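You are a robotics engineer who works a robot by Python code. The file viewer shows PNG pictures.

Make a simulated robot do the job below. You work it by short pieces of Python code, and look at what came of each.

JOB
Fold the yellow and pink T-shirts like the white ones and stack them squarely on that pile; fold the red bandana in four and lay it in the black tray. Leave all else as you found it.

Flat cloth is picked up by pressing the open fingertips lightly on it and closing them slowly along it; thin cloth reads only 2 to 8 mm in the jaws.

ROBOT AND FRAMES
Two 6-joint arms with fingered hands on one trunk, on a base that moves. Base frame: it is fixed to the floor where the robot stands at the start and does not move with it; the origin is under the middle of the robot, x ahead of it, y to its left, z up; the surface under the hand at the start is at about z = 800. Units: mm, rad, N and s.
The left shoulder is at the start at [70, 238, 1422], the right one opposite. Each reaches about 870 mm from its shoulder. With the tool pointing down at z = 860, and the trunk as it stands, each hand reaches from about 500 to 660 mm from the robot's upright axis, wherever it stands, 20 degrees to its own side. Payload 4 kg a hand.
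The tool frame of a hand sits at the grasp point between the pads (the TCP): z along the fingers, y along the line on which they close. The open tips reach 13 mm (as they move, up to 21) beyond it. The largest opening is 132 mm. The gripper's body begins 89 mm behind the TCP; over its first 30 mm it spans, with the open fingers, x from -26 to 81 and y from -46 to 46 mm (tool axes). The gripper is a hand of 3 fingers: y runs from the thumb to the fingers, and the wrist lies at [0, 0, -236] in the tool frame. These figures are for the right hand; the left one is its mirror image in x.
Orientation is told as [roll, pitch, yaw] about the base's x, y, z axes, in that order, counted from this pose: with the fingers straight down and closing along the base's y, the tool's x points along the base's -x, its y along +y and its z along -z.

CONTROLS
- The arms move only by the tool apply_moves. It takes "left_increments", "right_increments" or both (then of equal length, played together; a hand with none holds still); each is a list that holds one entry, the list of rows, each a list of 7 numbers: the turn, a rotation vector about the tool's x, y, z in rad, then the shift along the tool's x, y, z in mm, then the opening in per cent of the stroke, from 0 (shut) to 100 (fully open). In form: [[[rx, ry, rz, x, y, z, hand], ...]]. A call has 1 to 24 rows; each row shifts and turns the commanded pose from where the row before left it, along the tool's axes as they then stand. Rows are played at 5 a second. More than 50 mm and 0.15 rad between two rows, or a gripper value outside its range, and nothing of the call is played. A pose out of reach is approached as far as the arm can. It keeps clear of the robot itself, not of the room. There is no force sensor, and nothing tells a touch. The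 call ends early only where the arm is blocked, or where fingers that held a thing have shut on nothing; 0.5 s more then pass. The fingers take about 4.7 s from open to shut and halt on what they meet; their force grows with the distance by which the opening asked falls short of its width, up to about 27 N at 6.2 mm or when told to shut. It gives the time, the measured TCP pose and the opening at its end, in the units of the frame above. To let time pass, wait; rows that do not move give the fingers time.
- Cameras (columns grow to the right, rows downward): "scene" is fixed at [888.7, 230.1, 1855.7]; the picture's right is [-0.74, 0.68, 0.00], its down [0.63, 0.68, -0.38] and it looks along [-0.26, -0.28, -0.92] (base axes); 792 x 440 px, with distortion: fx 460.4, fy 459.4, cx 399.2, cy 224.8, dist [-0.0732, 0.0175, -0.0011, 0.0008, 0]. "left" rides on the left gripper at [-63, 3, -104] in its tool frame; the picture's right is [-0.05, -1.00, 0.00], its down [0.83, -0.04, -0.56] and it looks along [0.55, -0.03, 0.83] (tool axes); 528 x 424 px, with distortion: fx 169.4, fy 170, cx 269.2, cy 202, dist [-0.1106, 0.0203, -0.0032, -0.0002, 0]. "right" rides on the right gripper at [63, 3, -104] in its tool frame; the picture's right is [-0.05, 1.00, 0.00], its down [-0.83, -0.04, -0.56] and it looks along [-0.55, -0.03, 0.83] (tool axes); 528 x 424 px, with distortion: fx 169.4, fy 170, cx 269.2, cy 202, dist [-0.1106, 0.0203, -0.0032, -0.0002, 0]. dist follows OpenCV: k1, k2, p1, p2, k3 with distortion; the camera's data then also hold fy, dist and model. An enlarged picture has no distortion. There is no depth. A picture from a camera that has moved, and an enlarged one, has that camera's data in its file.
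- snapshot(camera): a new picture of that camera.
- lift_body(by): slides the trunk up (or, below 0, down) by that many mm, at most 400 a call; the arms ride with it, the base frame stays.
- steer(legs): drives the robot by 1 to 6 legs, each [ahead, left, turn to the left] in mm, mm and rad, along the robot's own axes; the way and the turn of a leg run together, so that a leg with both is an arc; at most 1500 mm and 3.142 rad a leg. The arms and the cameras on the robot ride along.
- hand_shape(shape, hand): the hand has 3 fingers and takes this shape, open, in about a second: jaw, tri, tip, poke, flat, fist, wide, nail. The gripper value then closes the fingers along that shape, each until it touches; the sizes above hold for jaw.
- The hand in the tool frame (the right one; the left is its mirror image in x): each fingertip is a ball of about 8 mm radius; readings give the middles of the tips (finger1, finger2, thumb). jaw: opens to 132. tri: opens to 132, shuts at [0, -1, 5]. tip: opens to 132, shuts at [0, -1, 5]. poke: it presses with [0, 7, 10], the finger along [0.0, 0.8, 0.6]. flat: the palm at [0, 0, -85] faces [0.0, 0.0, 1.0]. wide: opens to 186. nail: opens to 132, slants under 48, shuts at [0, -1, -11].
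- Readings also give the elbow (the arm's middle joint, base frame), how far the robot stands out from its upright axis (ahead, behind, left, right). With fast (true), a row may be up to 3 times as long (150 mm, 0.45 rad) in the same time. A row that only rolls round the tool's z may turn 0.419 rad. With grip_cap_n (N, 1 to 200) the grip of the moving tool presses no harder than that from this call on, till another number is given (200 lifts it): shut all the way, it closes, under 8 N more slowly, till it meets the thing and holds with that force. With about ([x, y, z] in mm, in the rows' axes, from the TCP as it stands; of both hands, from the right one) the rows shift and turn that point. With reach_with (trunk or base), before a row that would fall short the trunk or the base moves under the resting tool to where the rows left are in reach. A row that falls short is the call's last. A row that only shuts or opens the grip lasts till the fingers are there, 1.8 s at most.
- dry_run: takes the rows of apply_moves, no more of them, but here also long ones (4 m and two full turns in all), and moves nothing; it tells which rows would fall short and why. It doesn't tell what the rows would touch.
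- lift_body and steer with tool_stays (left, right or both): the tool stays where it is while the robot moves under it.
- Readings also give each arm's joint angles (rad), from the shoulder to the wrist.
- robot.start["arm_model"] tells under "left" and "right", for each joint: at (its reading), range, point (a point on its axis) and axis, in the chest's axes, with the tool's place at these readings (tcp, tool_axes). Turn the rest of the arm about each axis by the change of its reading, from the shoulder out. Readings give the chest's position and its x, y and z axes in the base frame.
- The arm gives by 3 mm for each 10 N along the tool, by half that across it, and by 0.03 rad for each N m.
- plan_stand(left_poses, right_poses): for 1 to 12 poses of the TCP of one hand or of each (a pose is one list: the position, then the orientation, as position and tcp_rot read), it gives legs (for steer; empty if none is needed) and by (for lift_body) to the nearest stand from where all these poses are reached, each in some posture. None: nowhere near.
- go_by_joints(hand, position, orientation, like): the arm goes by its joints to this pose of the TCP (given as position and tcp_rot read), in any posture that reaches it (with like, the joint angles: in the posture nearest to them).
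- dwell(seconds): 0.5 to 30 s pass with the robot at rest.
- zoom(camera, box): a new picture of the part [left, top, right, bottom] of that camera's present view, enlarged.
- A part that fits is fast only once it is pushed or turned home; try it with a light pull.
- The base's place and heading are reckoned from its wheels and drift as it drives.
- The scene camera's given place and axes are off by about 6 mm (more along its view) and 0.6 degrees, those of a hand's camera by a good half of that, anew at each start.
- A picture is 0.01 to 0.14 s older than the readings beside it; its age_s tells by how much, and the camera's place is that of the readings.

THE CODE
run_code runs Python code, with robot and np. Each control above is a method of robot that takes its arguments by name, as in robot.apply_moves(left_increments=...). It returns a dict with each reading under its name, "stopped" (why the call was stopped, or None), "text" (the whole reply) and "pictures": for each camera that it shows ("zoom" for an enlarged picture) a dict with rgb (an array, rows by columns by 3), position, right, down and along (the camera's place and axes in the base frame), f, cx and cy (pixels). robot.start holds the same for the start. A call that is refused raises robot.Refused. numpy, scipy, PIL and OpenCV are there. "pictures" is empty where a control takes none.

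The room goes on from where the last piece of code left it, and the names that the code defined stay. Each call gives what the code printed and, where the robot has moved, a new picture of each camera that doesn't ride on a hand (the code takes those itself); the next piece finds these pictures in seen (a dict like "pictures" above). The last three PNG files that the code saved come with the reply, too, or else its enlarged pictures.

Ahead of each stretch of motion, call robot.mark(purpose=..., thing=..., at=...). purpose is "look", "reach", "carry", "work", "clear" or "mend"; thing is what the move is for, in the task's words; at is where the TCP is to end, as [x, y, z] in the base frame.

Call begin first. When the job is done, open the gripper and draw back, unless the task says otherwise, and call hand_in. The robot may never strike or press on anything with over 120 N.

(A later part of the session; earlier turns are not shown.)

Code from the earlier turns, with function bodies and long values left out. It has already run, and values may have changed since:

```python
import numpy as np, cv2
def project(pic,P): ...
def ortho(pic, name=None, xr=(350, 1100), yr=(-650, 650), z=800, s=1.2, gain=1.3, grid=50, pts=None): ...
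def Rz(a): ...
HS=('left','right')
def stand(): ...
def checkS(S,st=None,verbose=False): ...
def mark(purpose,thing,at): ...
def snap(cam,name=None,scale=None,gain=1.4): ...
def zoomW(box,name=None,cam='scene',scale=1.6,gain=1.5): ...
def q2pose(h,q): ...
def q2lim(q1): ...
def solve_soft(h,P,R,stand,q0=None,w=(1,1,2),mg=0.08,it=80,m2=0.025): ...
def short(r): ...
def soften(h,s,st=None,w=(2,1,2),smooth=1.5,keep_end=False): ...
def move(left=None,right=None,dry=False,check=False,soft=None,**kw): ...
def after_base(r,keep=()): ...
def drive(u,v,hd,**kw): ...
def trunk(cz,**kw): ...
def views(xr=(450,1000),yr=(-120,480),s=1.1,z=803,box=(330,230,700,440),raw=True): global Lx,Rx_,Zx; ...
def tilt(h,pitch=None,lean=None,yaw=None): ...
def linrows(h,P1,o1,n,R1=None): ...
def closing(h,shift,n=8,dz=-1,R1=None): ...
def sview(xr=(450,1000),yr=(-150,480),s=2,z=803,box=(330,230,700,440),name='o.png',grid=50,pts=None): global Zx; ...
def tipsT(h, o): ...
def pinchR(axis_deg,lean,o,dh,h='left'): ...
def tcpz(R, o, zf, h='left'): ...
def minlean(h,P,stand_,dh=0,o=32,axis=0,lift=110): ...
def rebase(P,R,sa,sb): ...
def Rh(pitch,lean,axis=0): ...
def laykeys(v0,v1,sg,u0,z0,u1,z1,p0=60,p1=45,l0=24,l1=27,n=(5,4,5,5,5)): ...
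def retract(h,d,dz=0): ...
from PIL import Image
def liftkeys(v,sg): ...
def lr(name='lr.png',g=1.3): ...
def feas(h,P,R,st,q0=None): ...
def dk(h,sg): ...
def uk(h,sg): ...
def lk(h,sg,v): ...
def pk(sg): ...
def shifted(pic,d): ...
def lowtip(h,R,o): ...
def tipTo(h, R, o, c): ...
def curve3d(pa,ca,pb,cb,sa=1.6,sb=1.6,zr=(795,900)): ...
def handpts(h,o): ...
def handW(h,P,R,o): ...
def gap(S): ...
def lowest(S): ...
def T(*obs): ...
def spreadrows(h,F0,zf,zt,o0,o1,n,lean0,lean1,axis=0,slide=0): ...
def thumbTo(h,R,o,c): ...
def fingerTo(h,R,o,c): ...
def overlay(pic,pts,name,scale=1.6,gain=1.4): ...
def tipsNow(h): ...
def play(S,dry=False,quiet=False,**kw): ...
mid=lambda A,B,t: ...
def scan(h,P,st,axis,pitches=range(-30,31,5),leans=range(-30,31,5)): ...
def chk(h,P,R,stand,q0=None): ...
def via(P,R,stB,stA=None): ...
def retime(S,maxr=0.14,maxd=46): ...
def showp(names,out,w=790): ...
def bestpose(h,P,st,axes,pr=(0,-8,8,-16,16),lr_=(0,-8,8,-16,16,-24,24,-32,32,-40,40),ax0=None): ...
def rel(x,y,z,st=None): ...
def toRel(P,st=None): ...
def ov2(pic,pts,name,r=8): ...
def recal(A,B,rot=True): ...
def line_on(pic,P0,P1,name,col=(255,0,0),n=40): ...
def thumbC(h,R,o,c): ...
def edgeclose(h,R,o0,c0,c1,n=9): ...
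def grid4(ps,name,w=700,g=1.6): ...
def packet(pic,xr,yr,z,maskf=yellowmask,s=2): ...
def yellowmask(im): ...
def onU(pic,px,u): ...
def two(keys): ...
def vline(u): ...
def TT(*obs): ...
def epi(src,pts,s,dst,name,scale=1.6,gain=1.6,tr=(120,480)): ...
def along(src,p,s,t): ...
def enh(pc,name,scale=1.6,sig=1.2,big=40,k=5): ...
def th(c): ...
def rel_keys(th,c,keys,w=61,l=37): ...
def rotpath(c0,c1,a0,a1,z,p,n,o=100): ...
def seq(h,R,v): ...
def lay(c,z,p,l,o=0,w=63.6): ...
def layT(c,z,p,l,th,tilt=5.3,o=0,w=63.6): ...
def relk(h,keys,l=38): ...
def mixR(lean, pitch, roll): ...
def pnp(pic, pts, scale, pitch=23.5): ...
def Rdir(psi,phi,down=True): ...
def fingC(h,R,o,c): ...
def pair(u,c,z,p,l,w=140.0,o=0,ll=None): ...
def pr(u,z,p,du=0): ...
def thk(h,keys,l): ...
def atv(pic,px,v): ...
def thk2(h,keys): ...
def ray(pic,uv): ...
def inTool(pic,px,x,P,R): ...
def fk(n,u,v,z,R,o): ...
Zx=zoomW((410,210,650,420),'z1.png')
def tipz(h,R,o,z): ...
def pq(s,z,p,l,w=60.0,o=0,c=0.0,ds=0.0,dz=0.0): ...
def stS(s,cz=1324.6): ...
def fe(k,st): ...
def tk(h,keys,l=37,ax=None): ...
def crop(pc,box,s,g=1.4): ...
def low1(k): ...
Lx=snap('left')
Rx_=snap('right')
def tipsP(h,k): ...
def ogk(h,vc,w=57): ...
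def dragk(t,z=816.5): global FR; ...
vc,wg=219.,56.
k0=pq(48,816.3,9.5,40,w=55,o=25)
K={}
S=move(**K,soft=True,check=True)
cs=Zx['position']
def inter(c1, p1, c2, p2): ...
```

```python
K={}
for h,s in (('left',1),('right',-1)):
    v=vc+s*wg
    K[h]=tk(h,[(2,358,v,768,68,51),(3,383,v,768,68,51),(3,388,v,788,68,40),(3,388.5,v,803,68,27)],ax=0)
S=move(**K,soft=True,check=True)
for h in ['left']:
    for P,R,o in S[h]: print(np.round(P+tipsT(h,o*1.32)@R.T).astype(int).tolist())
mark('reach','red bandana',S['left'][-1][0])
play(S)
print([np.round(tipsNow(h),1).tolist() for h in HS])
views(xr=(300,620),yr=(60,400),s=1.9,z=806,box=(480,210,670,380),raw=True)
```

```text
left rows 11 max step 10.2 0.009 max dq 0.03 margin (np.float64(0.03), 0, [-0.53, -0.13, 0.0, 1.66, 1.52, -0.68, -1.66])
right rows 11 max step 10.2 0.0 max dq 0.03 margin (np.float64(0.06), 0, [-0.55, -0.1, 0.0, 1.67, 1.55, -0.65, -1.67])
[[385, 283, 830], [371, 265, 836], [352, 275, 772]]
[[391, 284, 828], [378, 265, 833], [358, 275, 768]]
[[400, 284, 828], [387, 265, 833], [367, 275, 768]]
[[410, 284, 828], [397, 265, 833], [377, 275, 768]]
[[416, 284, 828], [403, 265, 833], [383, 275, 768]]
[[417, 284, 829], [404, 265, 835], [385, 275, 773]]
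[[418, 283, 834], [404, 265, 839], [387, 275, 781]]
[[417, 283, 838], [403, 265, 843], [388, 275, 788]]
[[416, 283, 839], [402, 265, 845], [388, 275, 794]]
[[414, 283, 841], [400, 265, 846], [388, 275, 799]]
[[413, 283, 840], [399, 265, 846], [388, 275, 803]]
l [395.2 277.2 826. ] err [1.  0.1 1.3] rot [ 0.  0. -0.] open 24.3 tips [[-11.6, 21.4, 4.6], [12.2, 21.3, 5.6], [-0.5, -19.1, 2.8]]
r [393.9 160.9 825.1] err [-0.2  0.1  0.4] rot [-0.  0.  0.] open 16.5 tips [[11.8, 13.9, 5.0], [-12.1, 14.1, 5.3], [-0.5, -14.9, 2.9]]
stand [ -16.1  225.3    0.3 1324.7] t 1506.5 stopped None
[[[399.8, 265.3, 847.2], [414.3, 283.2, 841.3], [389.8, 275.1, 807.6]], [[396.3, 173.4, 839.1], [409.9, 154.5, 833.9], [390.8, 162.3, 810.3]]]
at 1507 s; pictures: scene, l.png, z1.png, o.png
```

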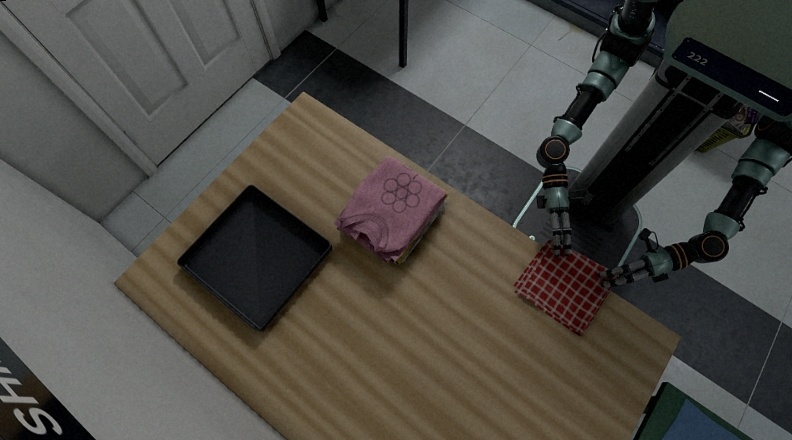

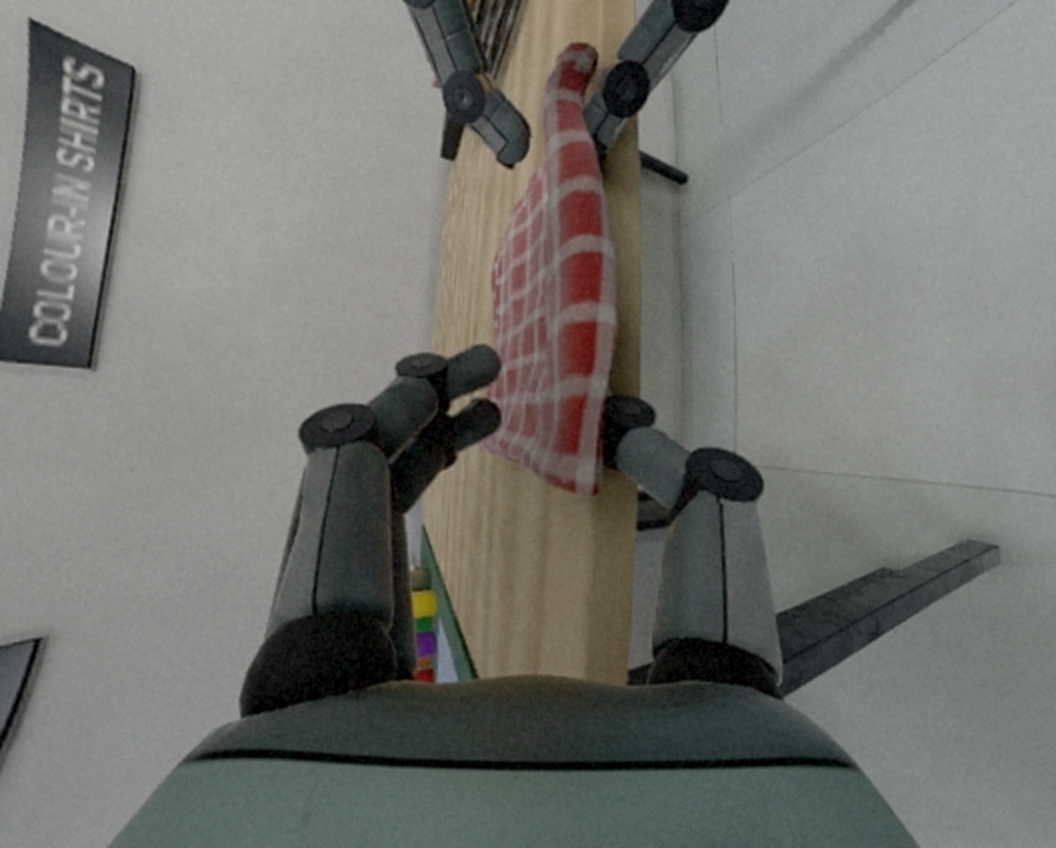

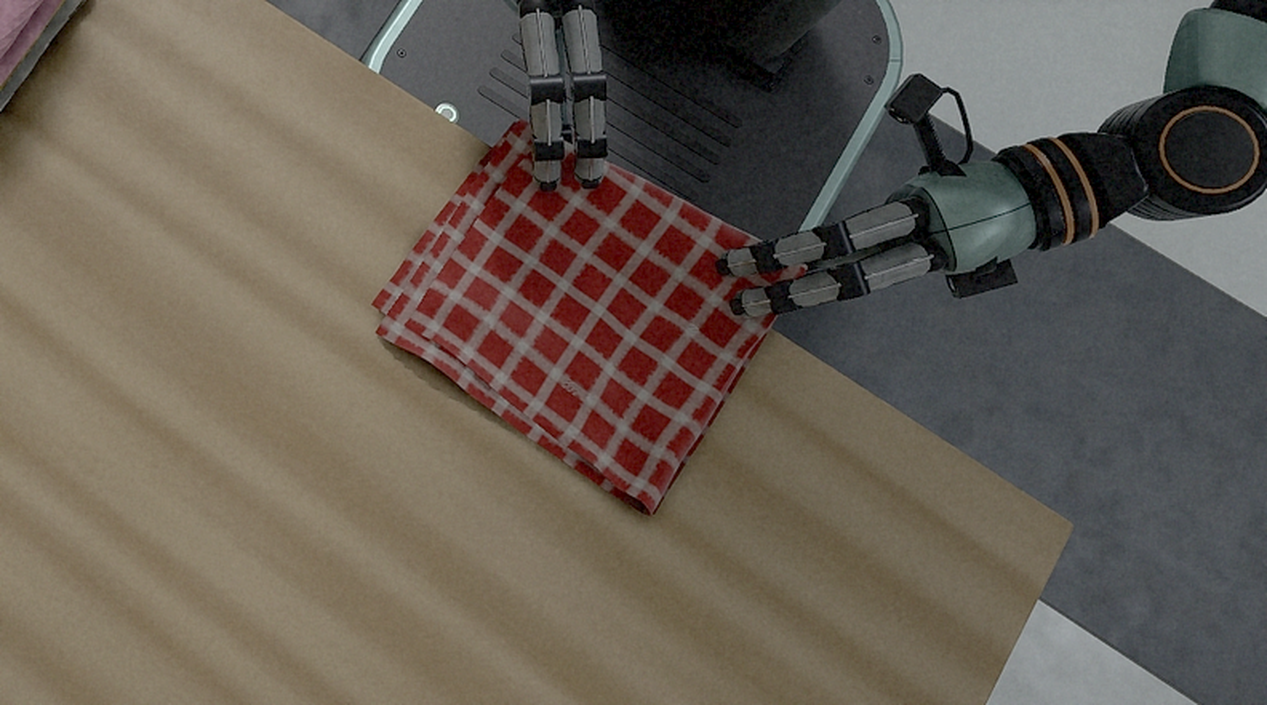

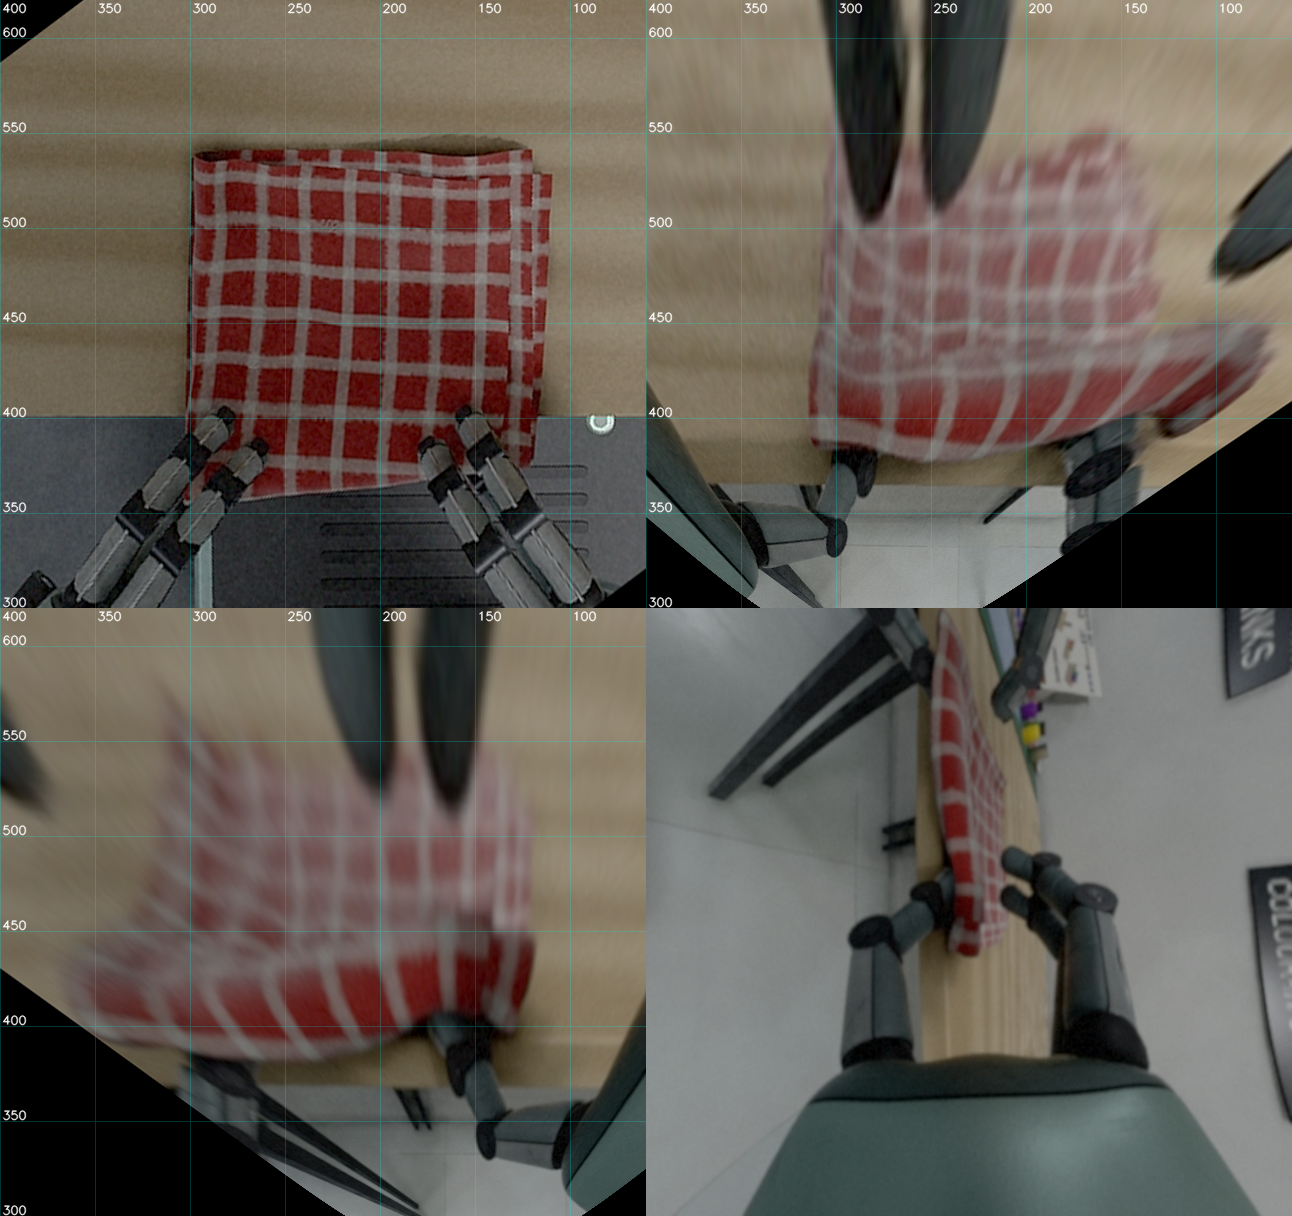

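```python
S={}
for h,s,o0,c0 in (('left',1,25,(389,vc+wg,804.5)),('right',-1,18,(390,vc-wg,808))):
    R=Rh(68,-s*37,0)
    S[h]=edgeclose(h,R,o0,c0,(390 if s==1 else 391.5,vc+s*wg,809),n=6)
checkS(S); print(lowest(S))
play(S)
print([np.round(tipsNow(h),1).tolist() for h in HS])
Lx=snap('left');Rx_=snap('right')
Image.fromarray(np.hstack([crop(Lx,(180,0,360,280),3.5),crop(Rx_,(180,0,360,280),3.5)])).save('c.png')
Zx=zoomW((500,225,640,345),'z1.png')
```

```text
left rows 8 max step 1.3 0.03 max dq 0.01 margin (np.float64(0.02), 7, [-0.48, -0.14, 0.0, 1.68, 1.41, -0.67, -1.54])
right rows 8 max step 1.3 0.0 max dq 0.01 margin (np.float64(0.06), 0, [-0.49, -0.1, 0.0, 1.71, 1.42, -0.66, -1.5])
{'left': [785, 785, 785, 785, 785, 783, 783, 783], 'right': [787, 786, 786, 786, 785, 783, 783, 783]}
l [390.5 276.9 818.2] err [-0.  -0.2  0.1] rot [ 0. -0. -0.] open 7.8 tips [[-12.2, 7.7, 3.4], [12.1, 9.3, 4.5], [0.2, -4.7, 1.2]]
r [391.4 161.1 817.6] err [-0.7  0.3 -0.5] rot [0. 0. 0.] open 9.7 tips [[11.7, 9.4, 3.2], [-12.2, 7.9, 3.3], [-0.1, -7.7, 1.1]]
stand [ -16.2  225.3    0.3 1324.6] t 1508.7 stopped None
[[[389.1, 265.1, 827.1], [404.1, 283.8, 822.8], [389.8, 276.4, 813.4]], [[390.8, 172.4, 828.0], [403.6, 153.4, 821.2], [389.4, 161.7, 810.1]]]
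at 1510 s; pictures: scene, c.png, z1.png
```

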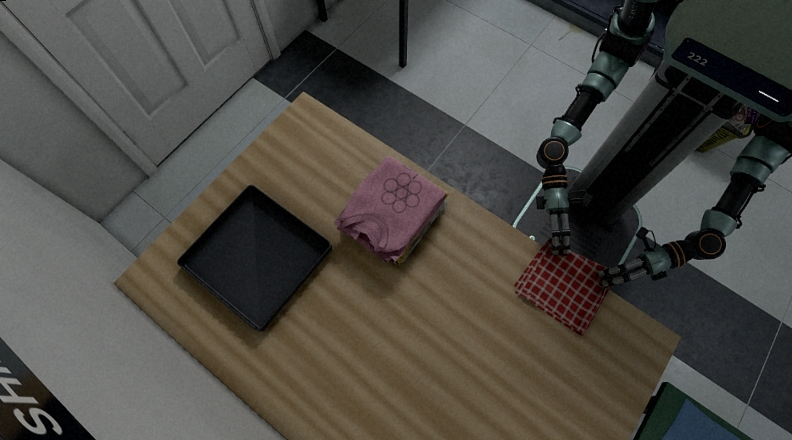

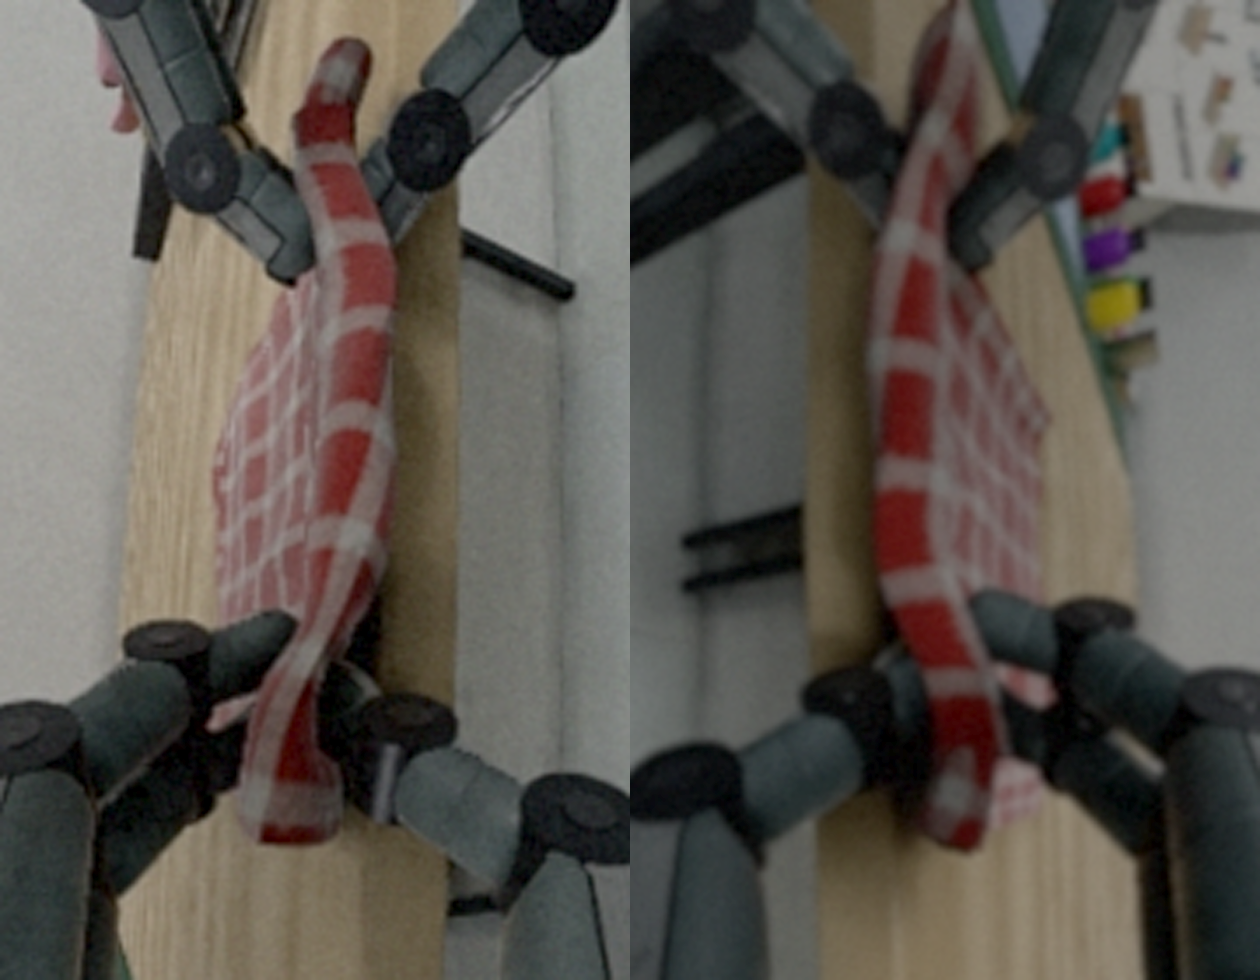

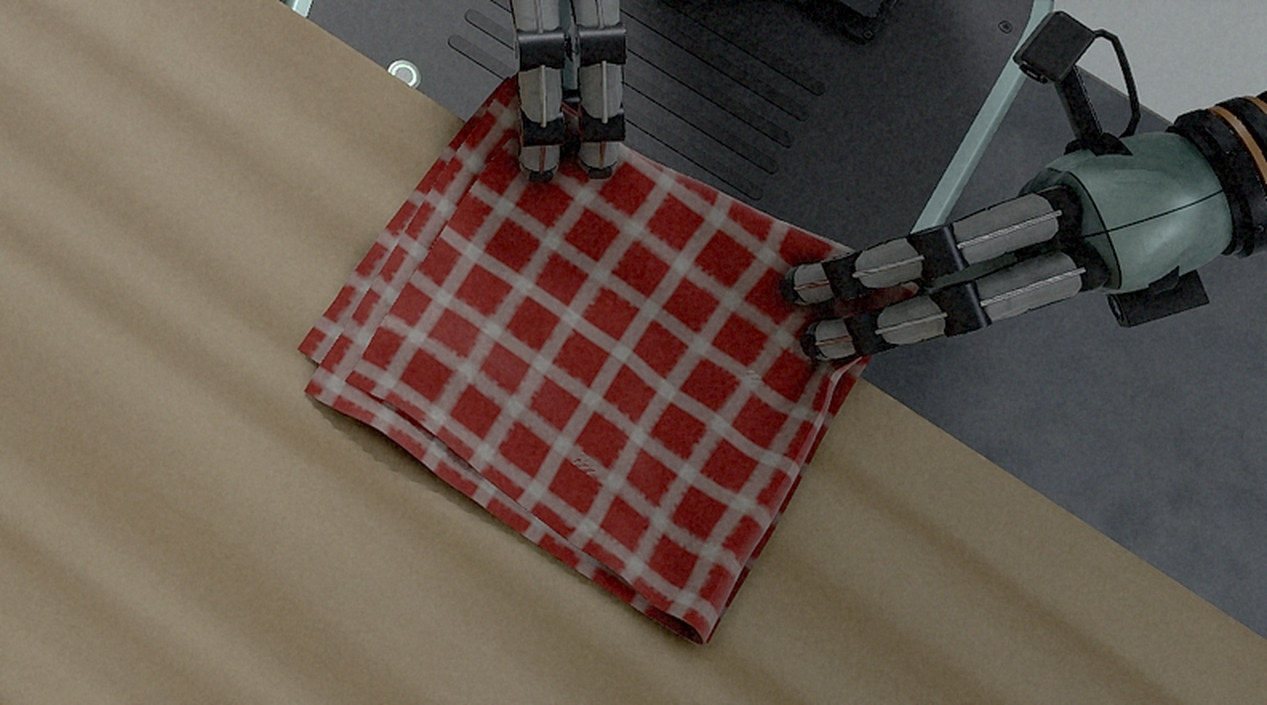

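```python
def pt(u,z,p,l,v=-410.,w=58.,o=0,a=0.,lL=None,lR=None):
    Rm=Rz(np.radians(a)); C=np.array([u,v,z],float)
    return {'left':(C+Rm@np.array([0,w,0.]),Rh(p,-(lL or l),a),o),'right':(C-Rm@np.array([0,w,0.]),Rh(p,lR or l,a),o)}
path=[(925,1075,50),(930,970,45),(915,938,42),(875,900,34),(835,865,26),(795,830,15),(775,850,15),(770,900,20)]
for st in [(282,-250,-20),(300,-300,-13),(300,-340,-8),(315,-355,-5),(320,-365,0),(290,-355,-6)]:
    for cz in (1324.6,1400):
        for l in (37,45):
            s4=[st[0],st[1],st[2],cz]
            print(st,cz,l,[''.join(str(int(feas(h,pt(u,z,p,l)[h][0],pt(u,z,p,l)[h][1],s4))) for h in HS) for u,z,p in path])
```

```text
(282, -250, -20) 1324.6 37 ['11', '11', '11', '11', '11', '11', '01', '01']
(282, -250, -20) 1324.6 45 ['11', '11', '11', '11', '11', '11', '11', '11']
(282, -250, -20) 1400 37 ['11', '11', '11', '11', '11', '11', '11', '01']
(282, -250, -20) 1400 45 ['11', '10', '10', '10', '10', '10', '11', '11']
(300, -300, -13) 1324.6 37 ['01', '11', '11', '01', '01', '01', '01', '01']
(300, -300, -13) 1324.6 45 ['11', '11', '11', '11', '11', '11', '11', '11']
(300, -300, -13) 1400 37 ['01', '11', '11', '11', '11', '11', '01', '01']
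(300, -300, -13) 1400 45 ['11', '11', '11', '11', '11', '11', '11', '11']
(300, -340, -8) 1324.6 37 ['01', '11', '11', '11', '01', '11', '01', '01']
(300, -340, -8) 1324.6 45 ['11', '11', '11', '11', '11', '11', '11', '11']
(300, -340, -8) 1400 37 ['01', '11', '11', '11', '11', '11', '11', '01']
(300, -340, -8) 1400 45 ['11', '11', '11', '11', '11', '11', '11', '11']
(315, -355, -5) 1324.6 37 ['01', '01', '01', '01', '01', '01', '01', '01']
(315, -355, -5) 1324.6 45 ['11', '11', '11', '11', '11', '11', '11', '11']
(315, -355, -5) 1400 37 ['01', '11', '11', '11', '11', '11', '01', '01']
(315, -355, -5) 1400 45 ['11', '11', '11', '11', '11', '11', '11', '11']
(320, -365, 0) 1324.6 37 ['01', '01', '01', '01', '01', '01', '01', '01']
(320, -365, 0) 1324.6 45 ['01', '01', '01', '01', '01', '01', '01', '01']
(320, -365, 0) 1400 37 ['01', '01', '01', '01', '01', '01', '01', '01']
(320, -365, 0) 1400 45 ['01', '11', '11', '11', '11', '11', '11', '01']
(290, -355, -6) 1324.6 37 ['01', '11', '11', '11', '11', '11', '01', '01']
(290, -355, -6) 1324.6 45 ['11', '11', '11', '11', '11', '11', '11', '11']
(290, -355, -6) 1400 37 ['11', '11', '11', '11', '11', '11', '11', '01']
(290, -355, -6) 1400 45 ['11', '11', '11', '11', '11', '11', '11', '11']
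at 1510 s; pictures: none, as the robot has not moved
```

```python
st2=[278,-248,-20,1324.6]
def carryk(k,stA,stB):
    # pose k (table frame) at stand stA -> same pose relative to robot at stand stB
    d=np.radians(stB[2]-stA[2]); out={}
    for h,(P,R,o) in k.items():
        out[h]=(Rz(d)@(P-np.array([stA[0],stA[1],0]))+np.array([stB[0],stB[1],0]),Rz(d)@R,o)
    return out
for u,z,p in [(922,1035,48),(922,1035,55),(922,1035,40),(915,1035,45),(930,970,45),(915,938,42),(875,900,34),(835,865,26),(795,830,15)]:
    k=pt(u,z,p,37,v=-412); print(u,z,p,fe(k,st2),[np.round(chk(h,k[h][0],k[h][1],st2)[2],2).tolist() for h in HS])
kc=carryk(pt(922,1035,48,37,v=-412),st2,stand())
print({h:np.round(kc[h][0]) for h in HS})
keys=[(3,pt(402,852,64,37,v=219)),(3,pt(440,908,58,37,v=219)),(3,pt(500,958,52,37,v=219)),(2,pt(550,995,50,37,v=228,a=3)),(5,kc)]
S=move(**two(keys),soft=True,check=True)
print(gap(S))
r=play(S,dry=True)
```

```text
922 1035 48 1 [[1.4, 0.04, 9.0, 0.64, 2.56, 0.81, 2.95], [1.82, 0.09, 9.0, 1.17, 2.11, 0.65, 2.45]]
922 1035 55 1 [[1.33, 0.02, 9.0, 0.63, 2.57, 0.94, 2.95], [1.76, 0.07, 9.0, 1.22, 2.05, 0.74, 2.35]]
922 1035 40 1 [[1.47, 0.07, 9.0, 0.69, 2.53, 0.67, 2.84], [1.9, 0.1, 9.0, 1.08, 2.17, 0.57, 2.56]]
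915 1035 45 1 [[1.41, 0.04, 9.0, 0.63, 2.56, 0.75, 2.91], [1.82, 0.09, 9.0, 1.18, 2.14, 0.6, 2.5]]
930 970 45 1 [[1.37, 0.08, 9.0, 0.81, 2.5, 0.94, 2.98], [1.85, 0.1, 9.0, 0.93, 2.09, 0.77, 2.34]]
915 938 42 1 [[1.33, 0.07, 9.0, 0.84, 2.49, 0.97, 2.98], [1.82, 0.1, 9.0, 0.91, 2.1, 0.77, 2.34]]
875 900 34 1 [[1.27, 0.05, 9.0, 0.82, 2.49, 0.9, 2.93], [1.74, 0.09, 9.0, 0.97, 2.16, 0.68, 2.42]]
835 865 26 1 [[1.21, 0.03, 9.0, 0.83, 2.48, 0.84, 2.89], [1.68, 0.08, 9.0, 1.0, 2.2, 0.6, 2.49]]
795 830 15 1 [[1.19, 0.03, 9.0, 0.87, 2.44, 0.75, 2.81], [1.67, 0.09, 9.0, 0.95, 2.26, 0.51, 2.57]]
{'left': array([ 625.,  349., 1035.]), 'right': array([ 665.,  240., 1035.])}
left rows 16 max step 31.4 0.089 max dq 0.15 margin (np.float64(0.03), 10, [0.06, -0.13, 0.0, 1.92, 0.63, -1.23, -0.31])
right rows 16 max step 33.7 0.076 max dq 0.17 margin (np.float64(0.03), 7, [-0.22, -0.13, 0.0, 2.02, 0.7, -1.07, -0.52])
[75, 75, 75, 75, 75, 75, 75, 75, 75, 75, 75, 75, 74, 74, 74, 75]
DRY: ['every row is in reach']
at 1512 s; pictures: scene
```

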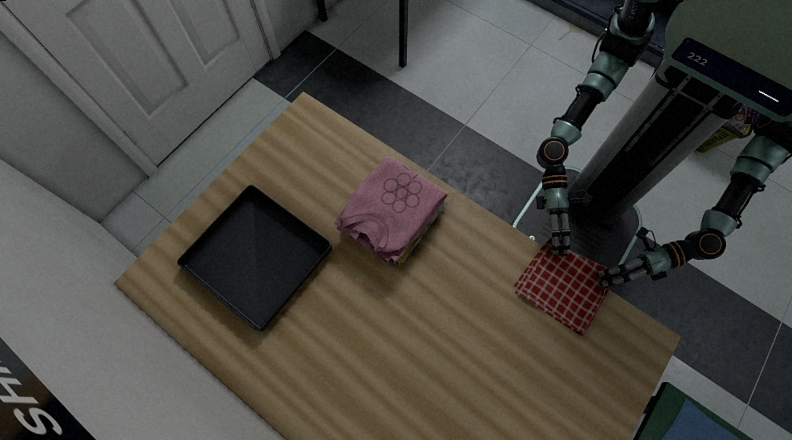

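```python
mark('carry','red bandana',(795,-354,830))
play(S)
Lx=snap('left','l.png');Rx_=snap('right','r.png')
Zx=zoomW((450,280,680,440),'z1.png')
```

```text
l [ 624.1  348.7 1034.8] err [-0.5 -0.2 -0.2] rot [-0.   -0.01 -0.01] open 6.5 tips [[-12.1, 8.5, 3.7], [12.1, 9.3, 4.5], [0.2, -3.7, -0.3]]
r [ 664.   239.9 1034.7] err [-0.7 -0.1 -0.3] rot [ 0.  0. -0.] open 9.2 tips [[11.7, 9.4, 3.2], [-11.7, 7.5, 3.8], [-0.1, -7.7, 1.1]]
stand [ -16.2  225.3    0.3 1324.6] t 1516.4 stopped None
at 1518 s; pictures: scene, l.png, r.png, z1.png
```

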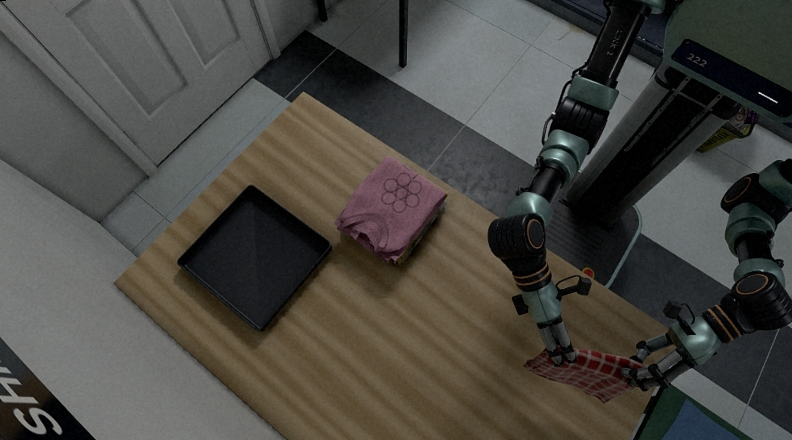

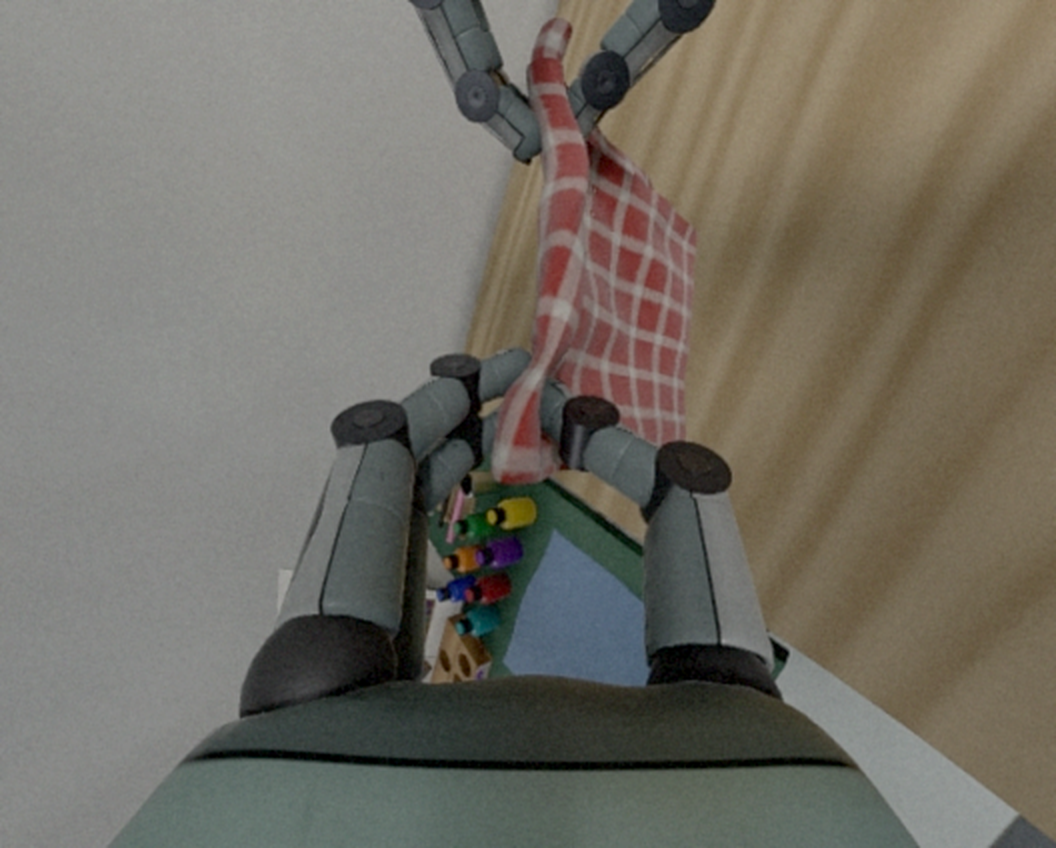

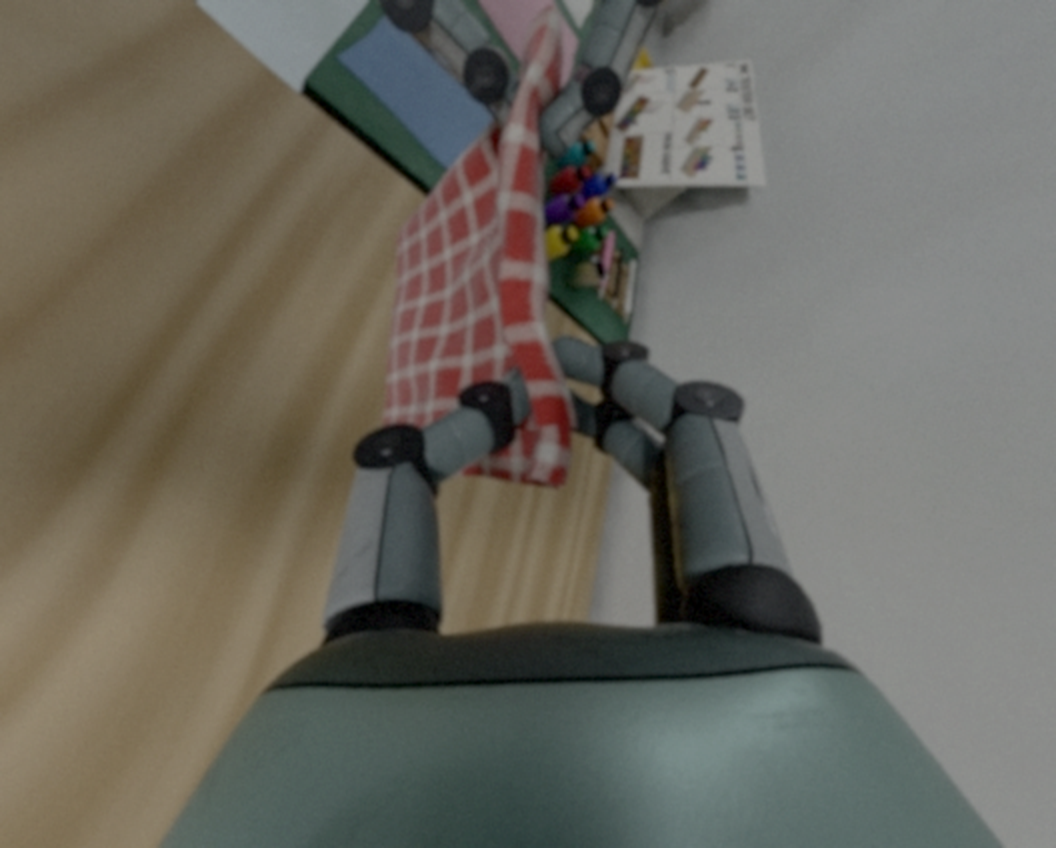

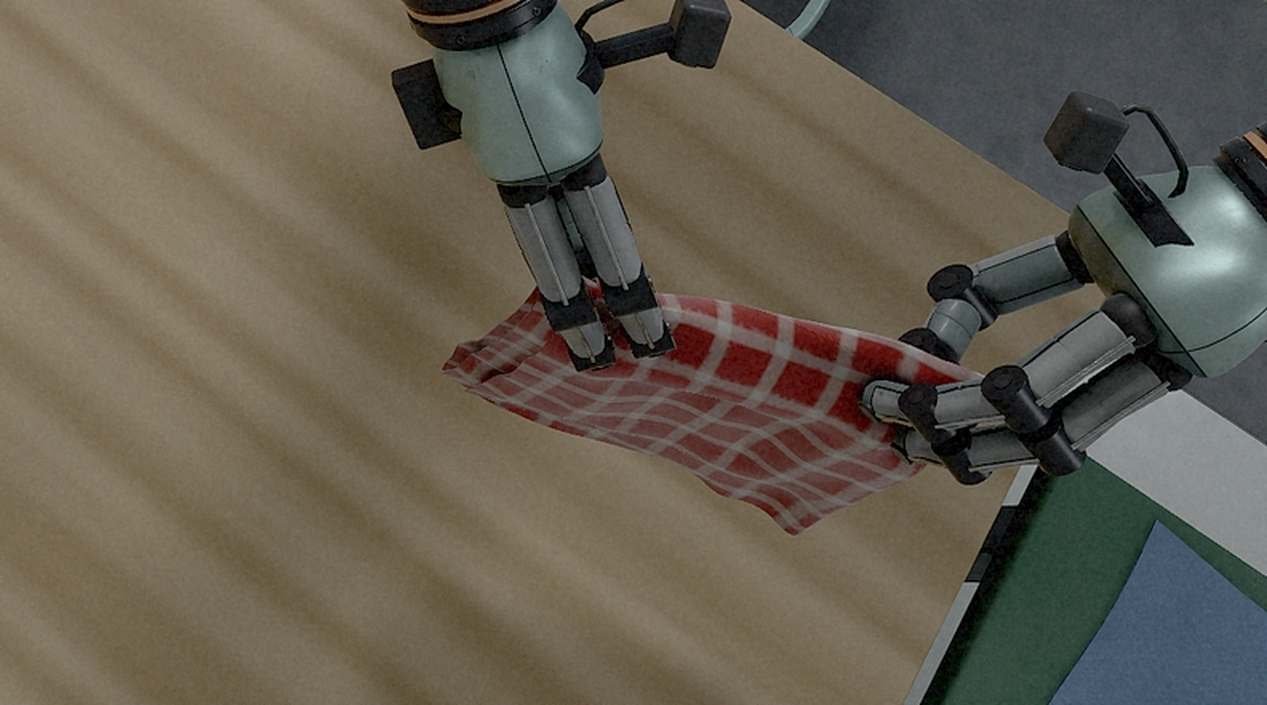

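```python
r=drive(*st2[:3])
Zq=zoomW((130,130,380,350),None,gain=1.9)
tp=list(tipsNow('left'))+list(tipsNow('right'))
overlay(Zq,tp,'ov.png')
print(np.round(tp),np.round([project(Zq,a)*1.6 for a in tp]).reshape(-1,2))
Lx=snap('left','l.png');Rx_=snap('right','r.png')
```

```text
l [ 927.8 -365.7 1033.8] err [0. 0. 0.] rot [0. 0. 0.] open 6.2 tips [[-12.1, 8.5, 3.7], [12.1, 9.3, 4.5], [0.0, -4.1, 1.6]]
r [ 928.2 -481.6 1033.6] err [0. 0. 0.] rot [0. 0. 0.] open 9.2 tips [[11.7, 9.4, 3.2], [-11.7, 7.5, 3.8], [-0.1, -7.7, 1.1]]
stand [ 281.3 -253.   -19.7 1324.5] t 1521.5 stopped None
[[ 930. -378. 1043.]
 [ 942. -359. 1034.]
 [ 926. -367. 1030.]
 [ 931. -470. 1044.]
 [ 941. -489. 1032.]
 [ 924. -481. 1027.]] [[483. 435.]
 [498. 473.]
 [510. 446.]
 [375. 348.]
 [351. 349.]
 [384. 339.]]
at 1523 s; pictures: scene, ov.png, l.png, r.png
```

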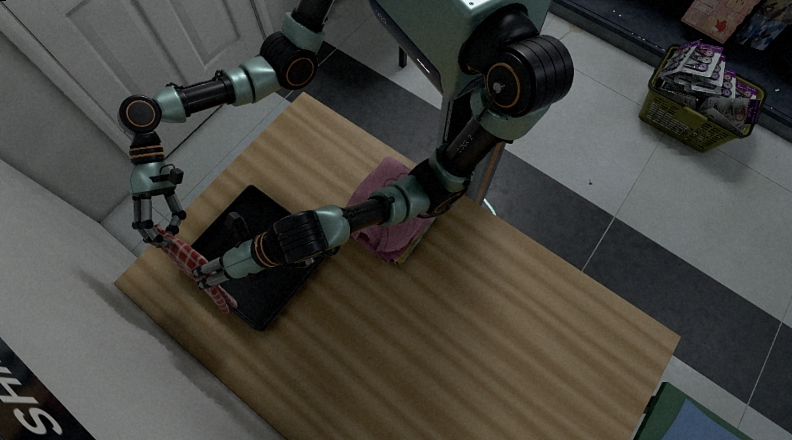

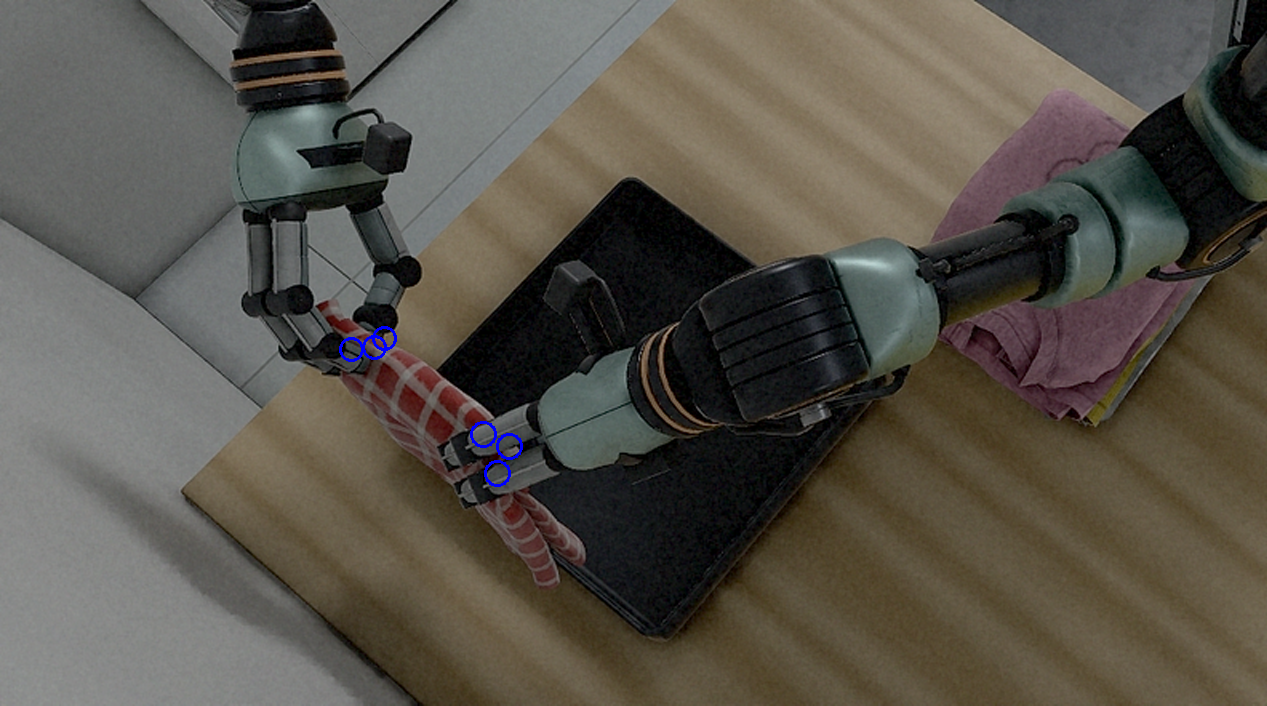

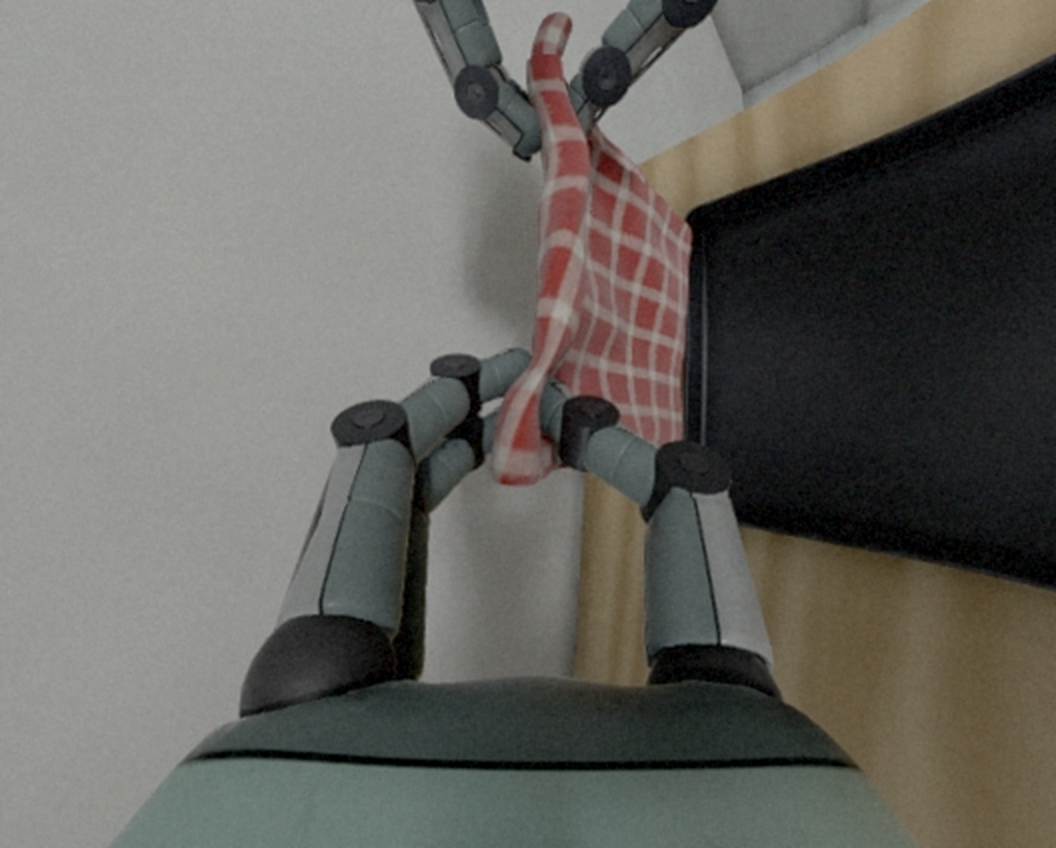

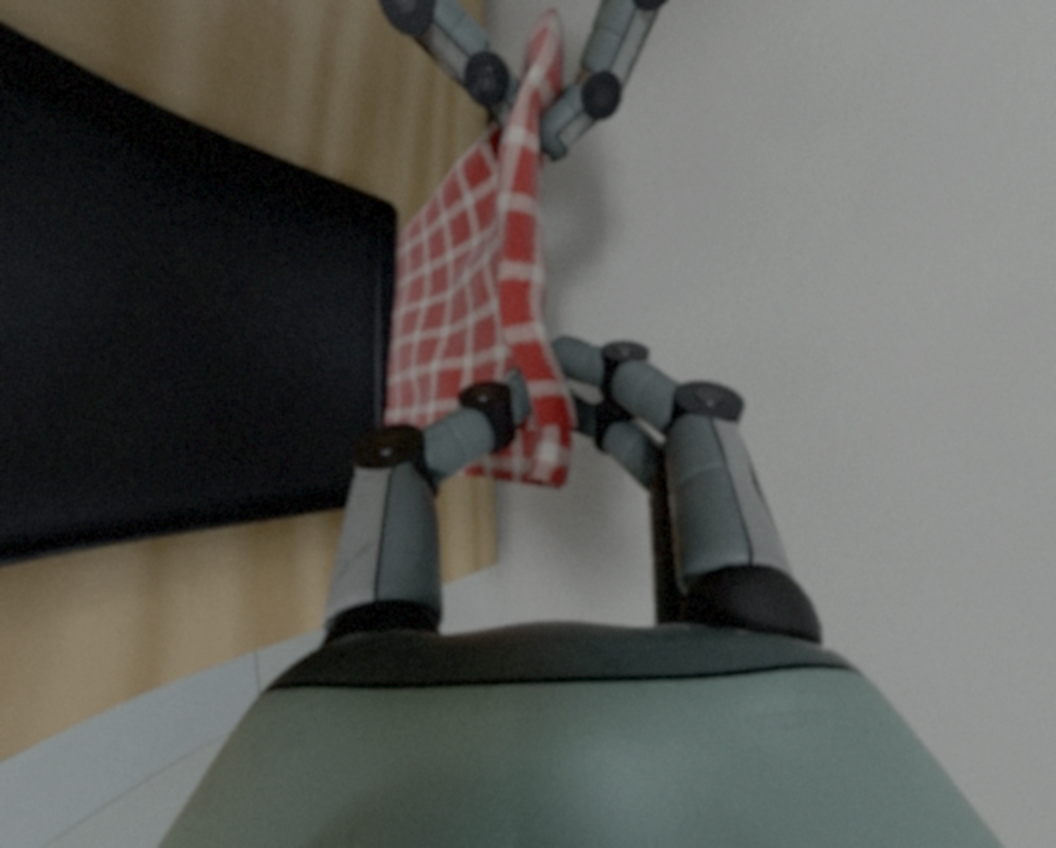

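```python
a=ortho(Lx,None,xr=(660,1060),yr=(-620,-220),z=845,s=1.6,gain=2.4)
b=ortho(Rx_,None,xr=(660,1060),yr=(-620,-220),z=845,s=1.6,gain=2.4)
Image.fromarray(np.hstack([a,b])).save('o.png')
print(Lx['position'],Rx_['position'])
Zq=zoomW((135,205,255,325),None,gain=1.9)
overlay(Zq,tp,'ov.png')
print(np.round([project(Zq,a)*1.6 for a in tp]).reshape(-1,2))
```

```text
[ 839.8  -352.85 1116.8 ] [ 840.07 -491.19 1118.9 ]
[[700. 358.]
 [727. 428.]
 [749. 379.]
 [501. 198.]
 [458. 201.]
 [518. 181.]]
at 1523 s; pictures: o.png, ov.png
```

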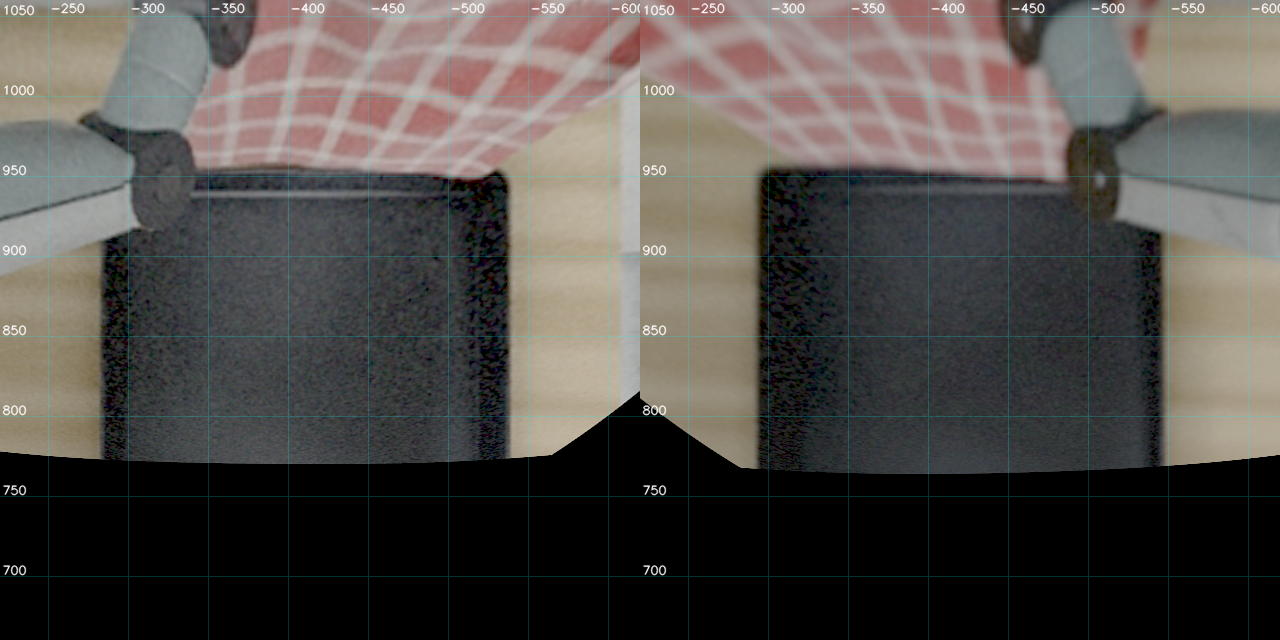

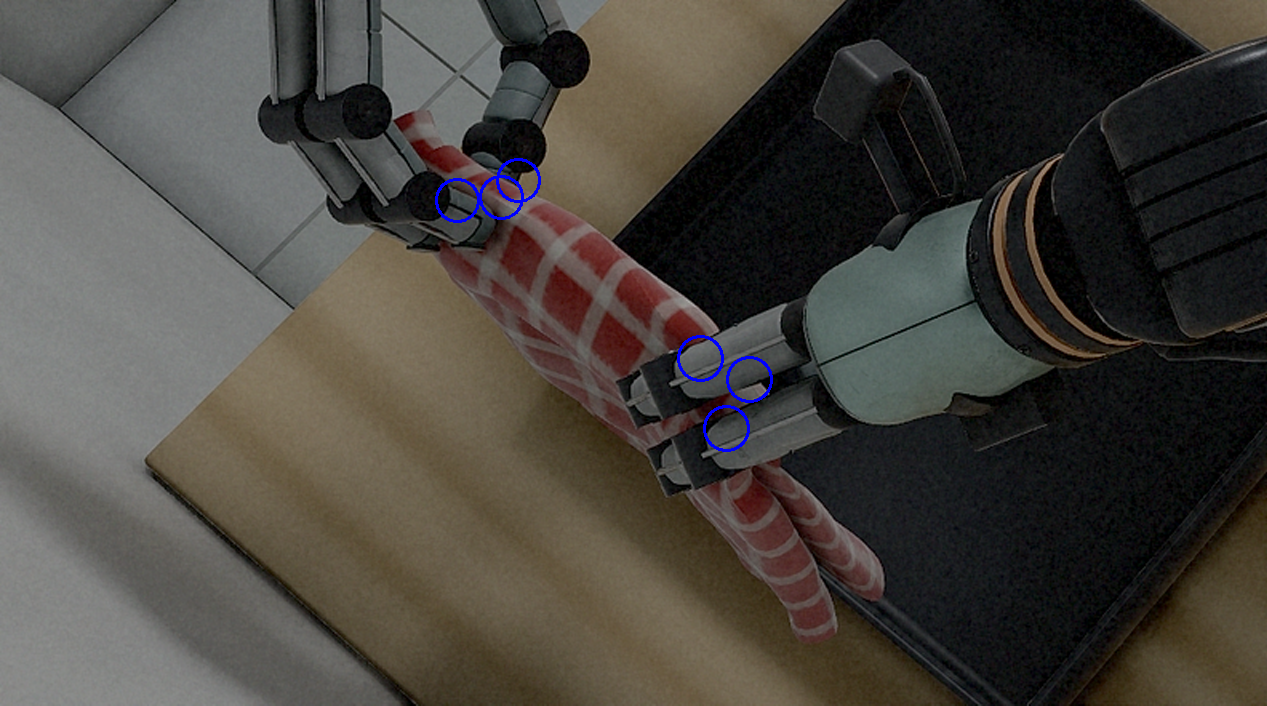

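```python
vT=-405.
for u,z,p,lL in [(772,830,15,37),(772,830,15,39),(772,830,12,40),(760,845,15,42),(755,890,20,45)]:
    k=pt(u,z,p,37,v=vT,lL=lL); print(u,z,p,lL,[int(feas(h,k[h][0],k[h][1],stand())) for h in HS],np.round(chk(h,k['left'][0],k['left'][1],stand())[2][1],2) if 0 else '')
keys=[(3,pt(914,990,46,37,v=vT)),(2,pt(912,958,44,37,v=vT)),(2,pt(896,936,41,37,v=vT)),(3,pt(862,904,34,37,v=vT))]
S=move(**two(keys),soft=True,check=True)
print(gap(S))
play(S)
Lx=snap('left','l.png');Rx_=snap('right','r.png')
Zx=zoomW((150,170,350,345),'z1.png',gain=1.9)
```

```text
772 830 15 37 [1, 1] 
772 830 15 39 [1, 1] 
772 830 12 40 [1, 1] 
760 845 15 42 [1, 1] 
755 890 20 45 [1, 1] 
left rows 10 max step 19.4 0.049 max dq 0.04 margin (np.float64(0.03), 0, [0.23, -0.13, 0.0, 1.85, 0.29, -1.17, 0.04])
right rows 10 max step 19.3 0.049 max dq 0.05 margin (np.float64(0.05), 8, [0.52, -0.14, 0.0, 1.13, 0.69, -1.35, -0.56])
[75, 75, 75, 75, 75, 75, 75, 75, 75, 75]
l [ 861.5 -345.   904.7] err [-0.5  2.   0.7] rot [-0.  0.  0.] open 5.9 tips [[-12.1, 8.5, 3.7], [12.1, 9.3, 4.5], [0.0, -4.1, 1.6]]
r [ 861.8 -460.7  904.2] err [-0.2  2.3  0.2] rot [-0. -0. -0.] open 9.2 tips [[11.7, 9.4, 3.2], [-11.7, 7.5, 3.8], [-0.1, -7.7, 1.1]]
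stand [ 281.3 -253.   -19.7 1324.6] t 1526.0 stopped None
at 1526 s; pictures: scene, l.png, r.png, z1.png
```

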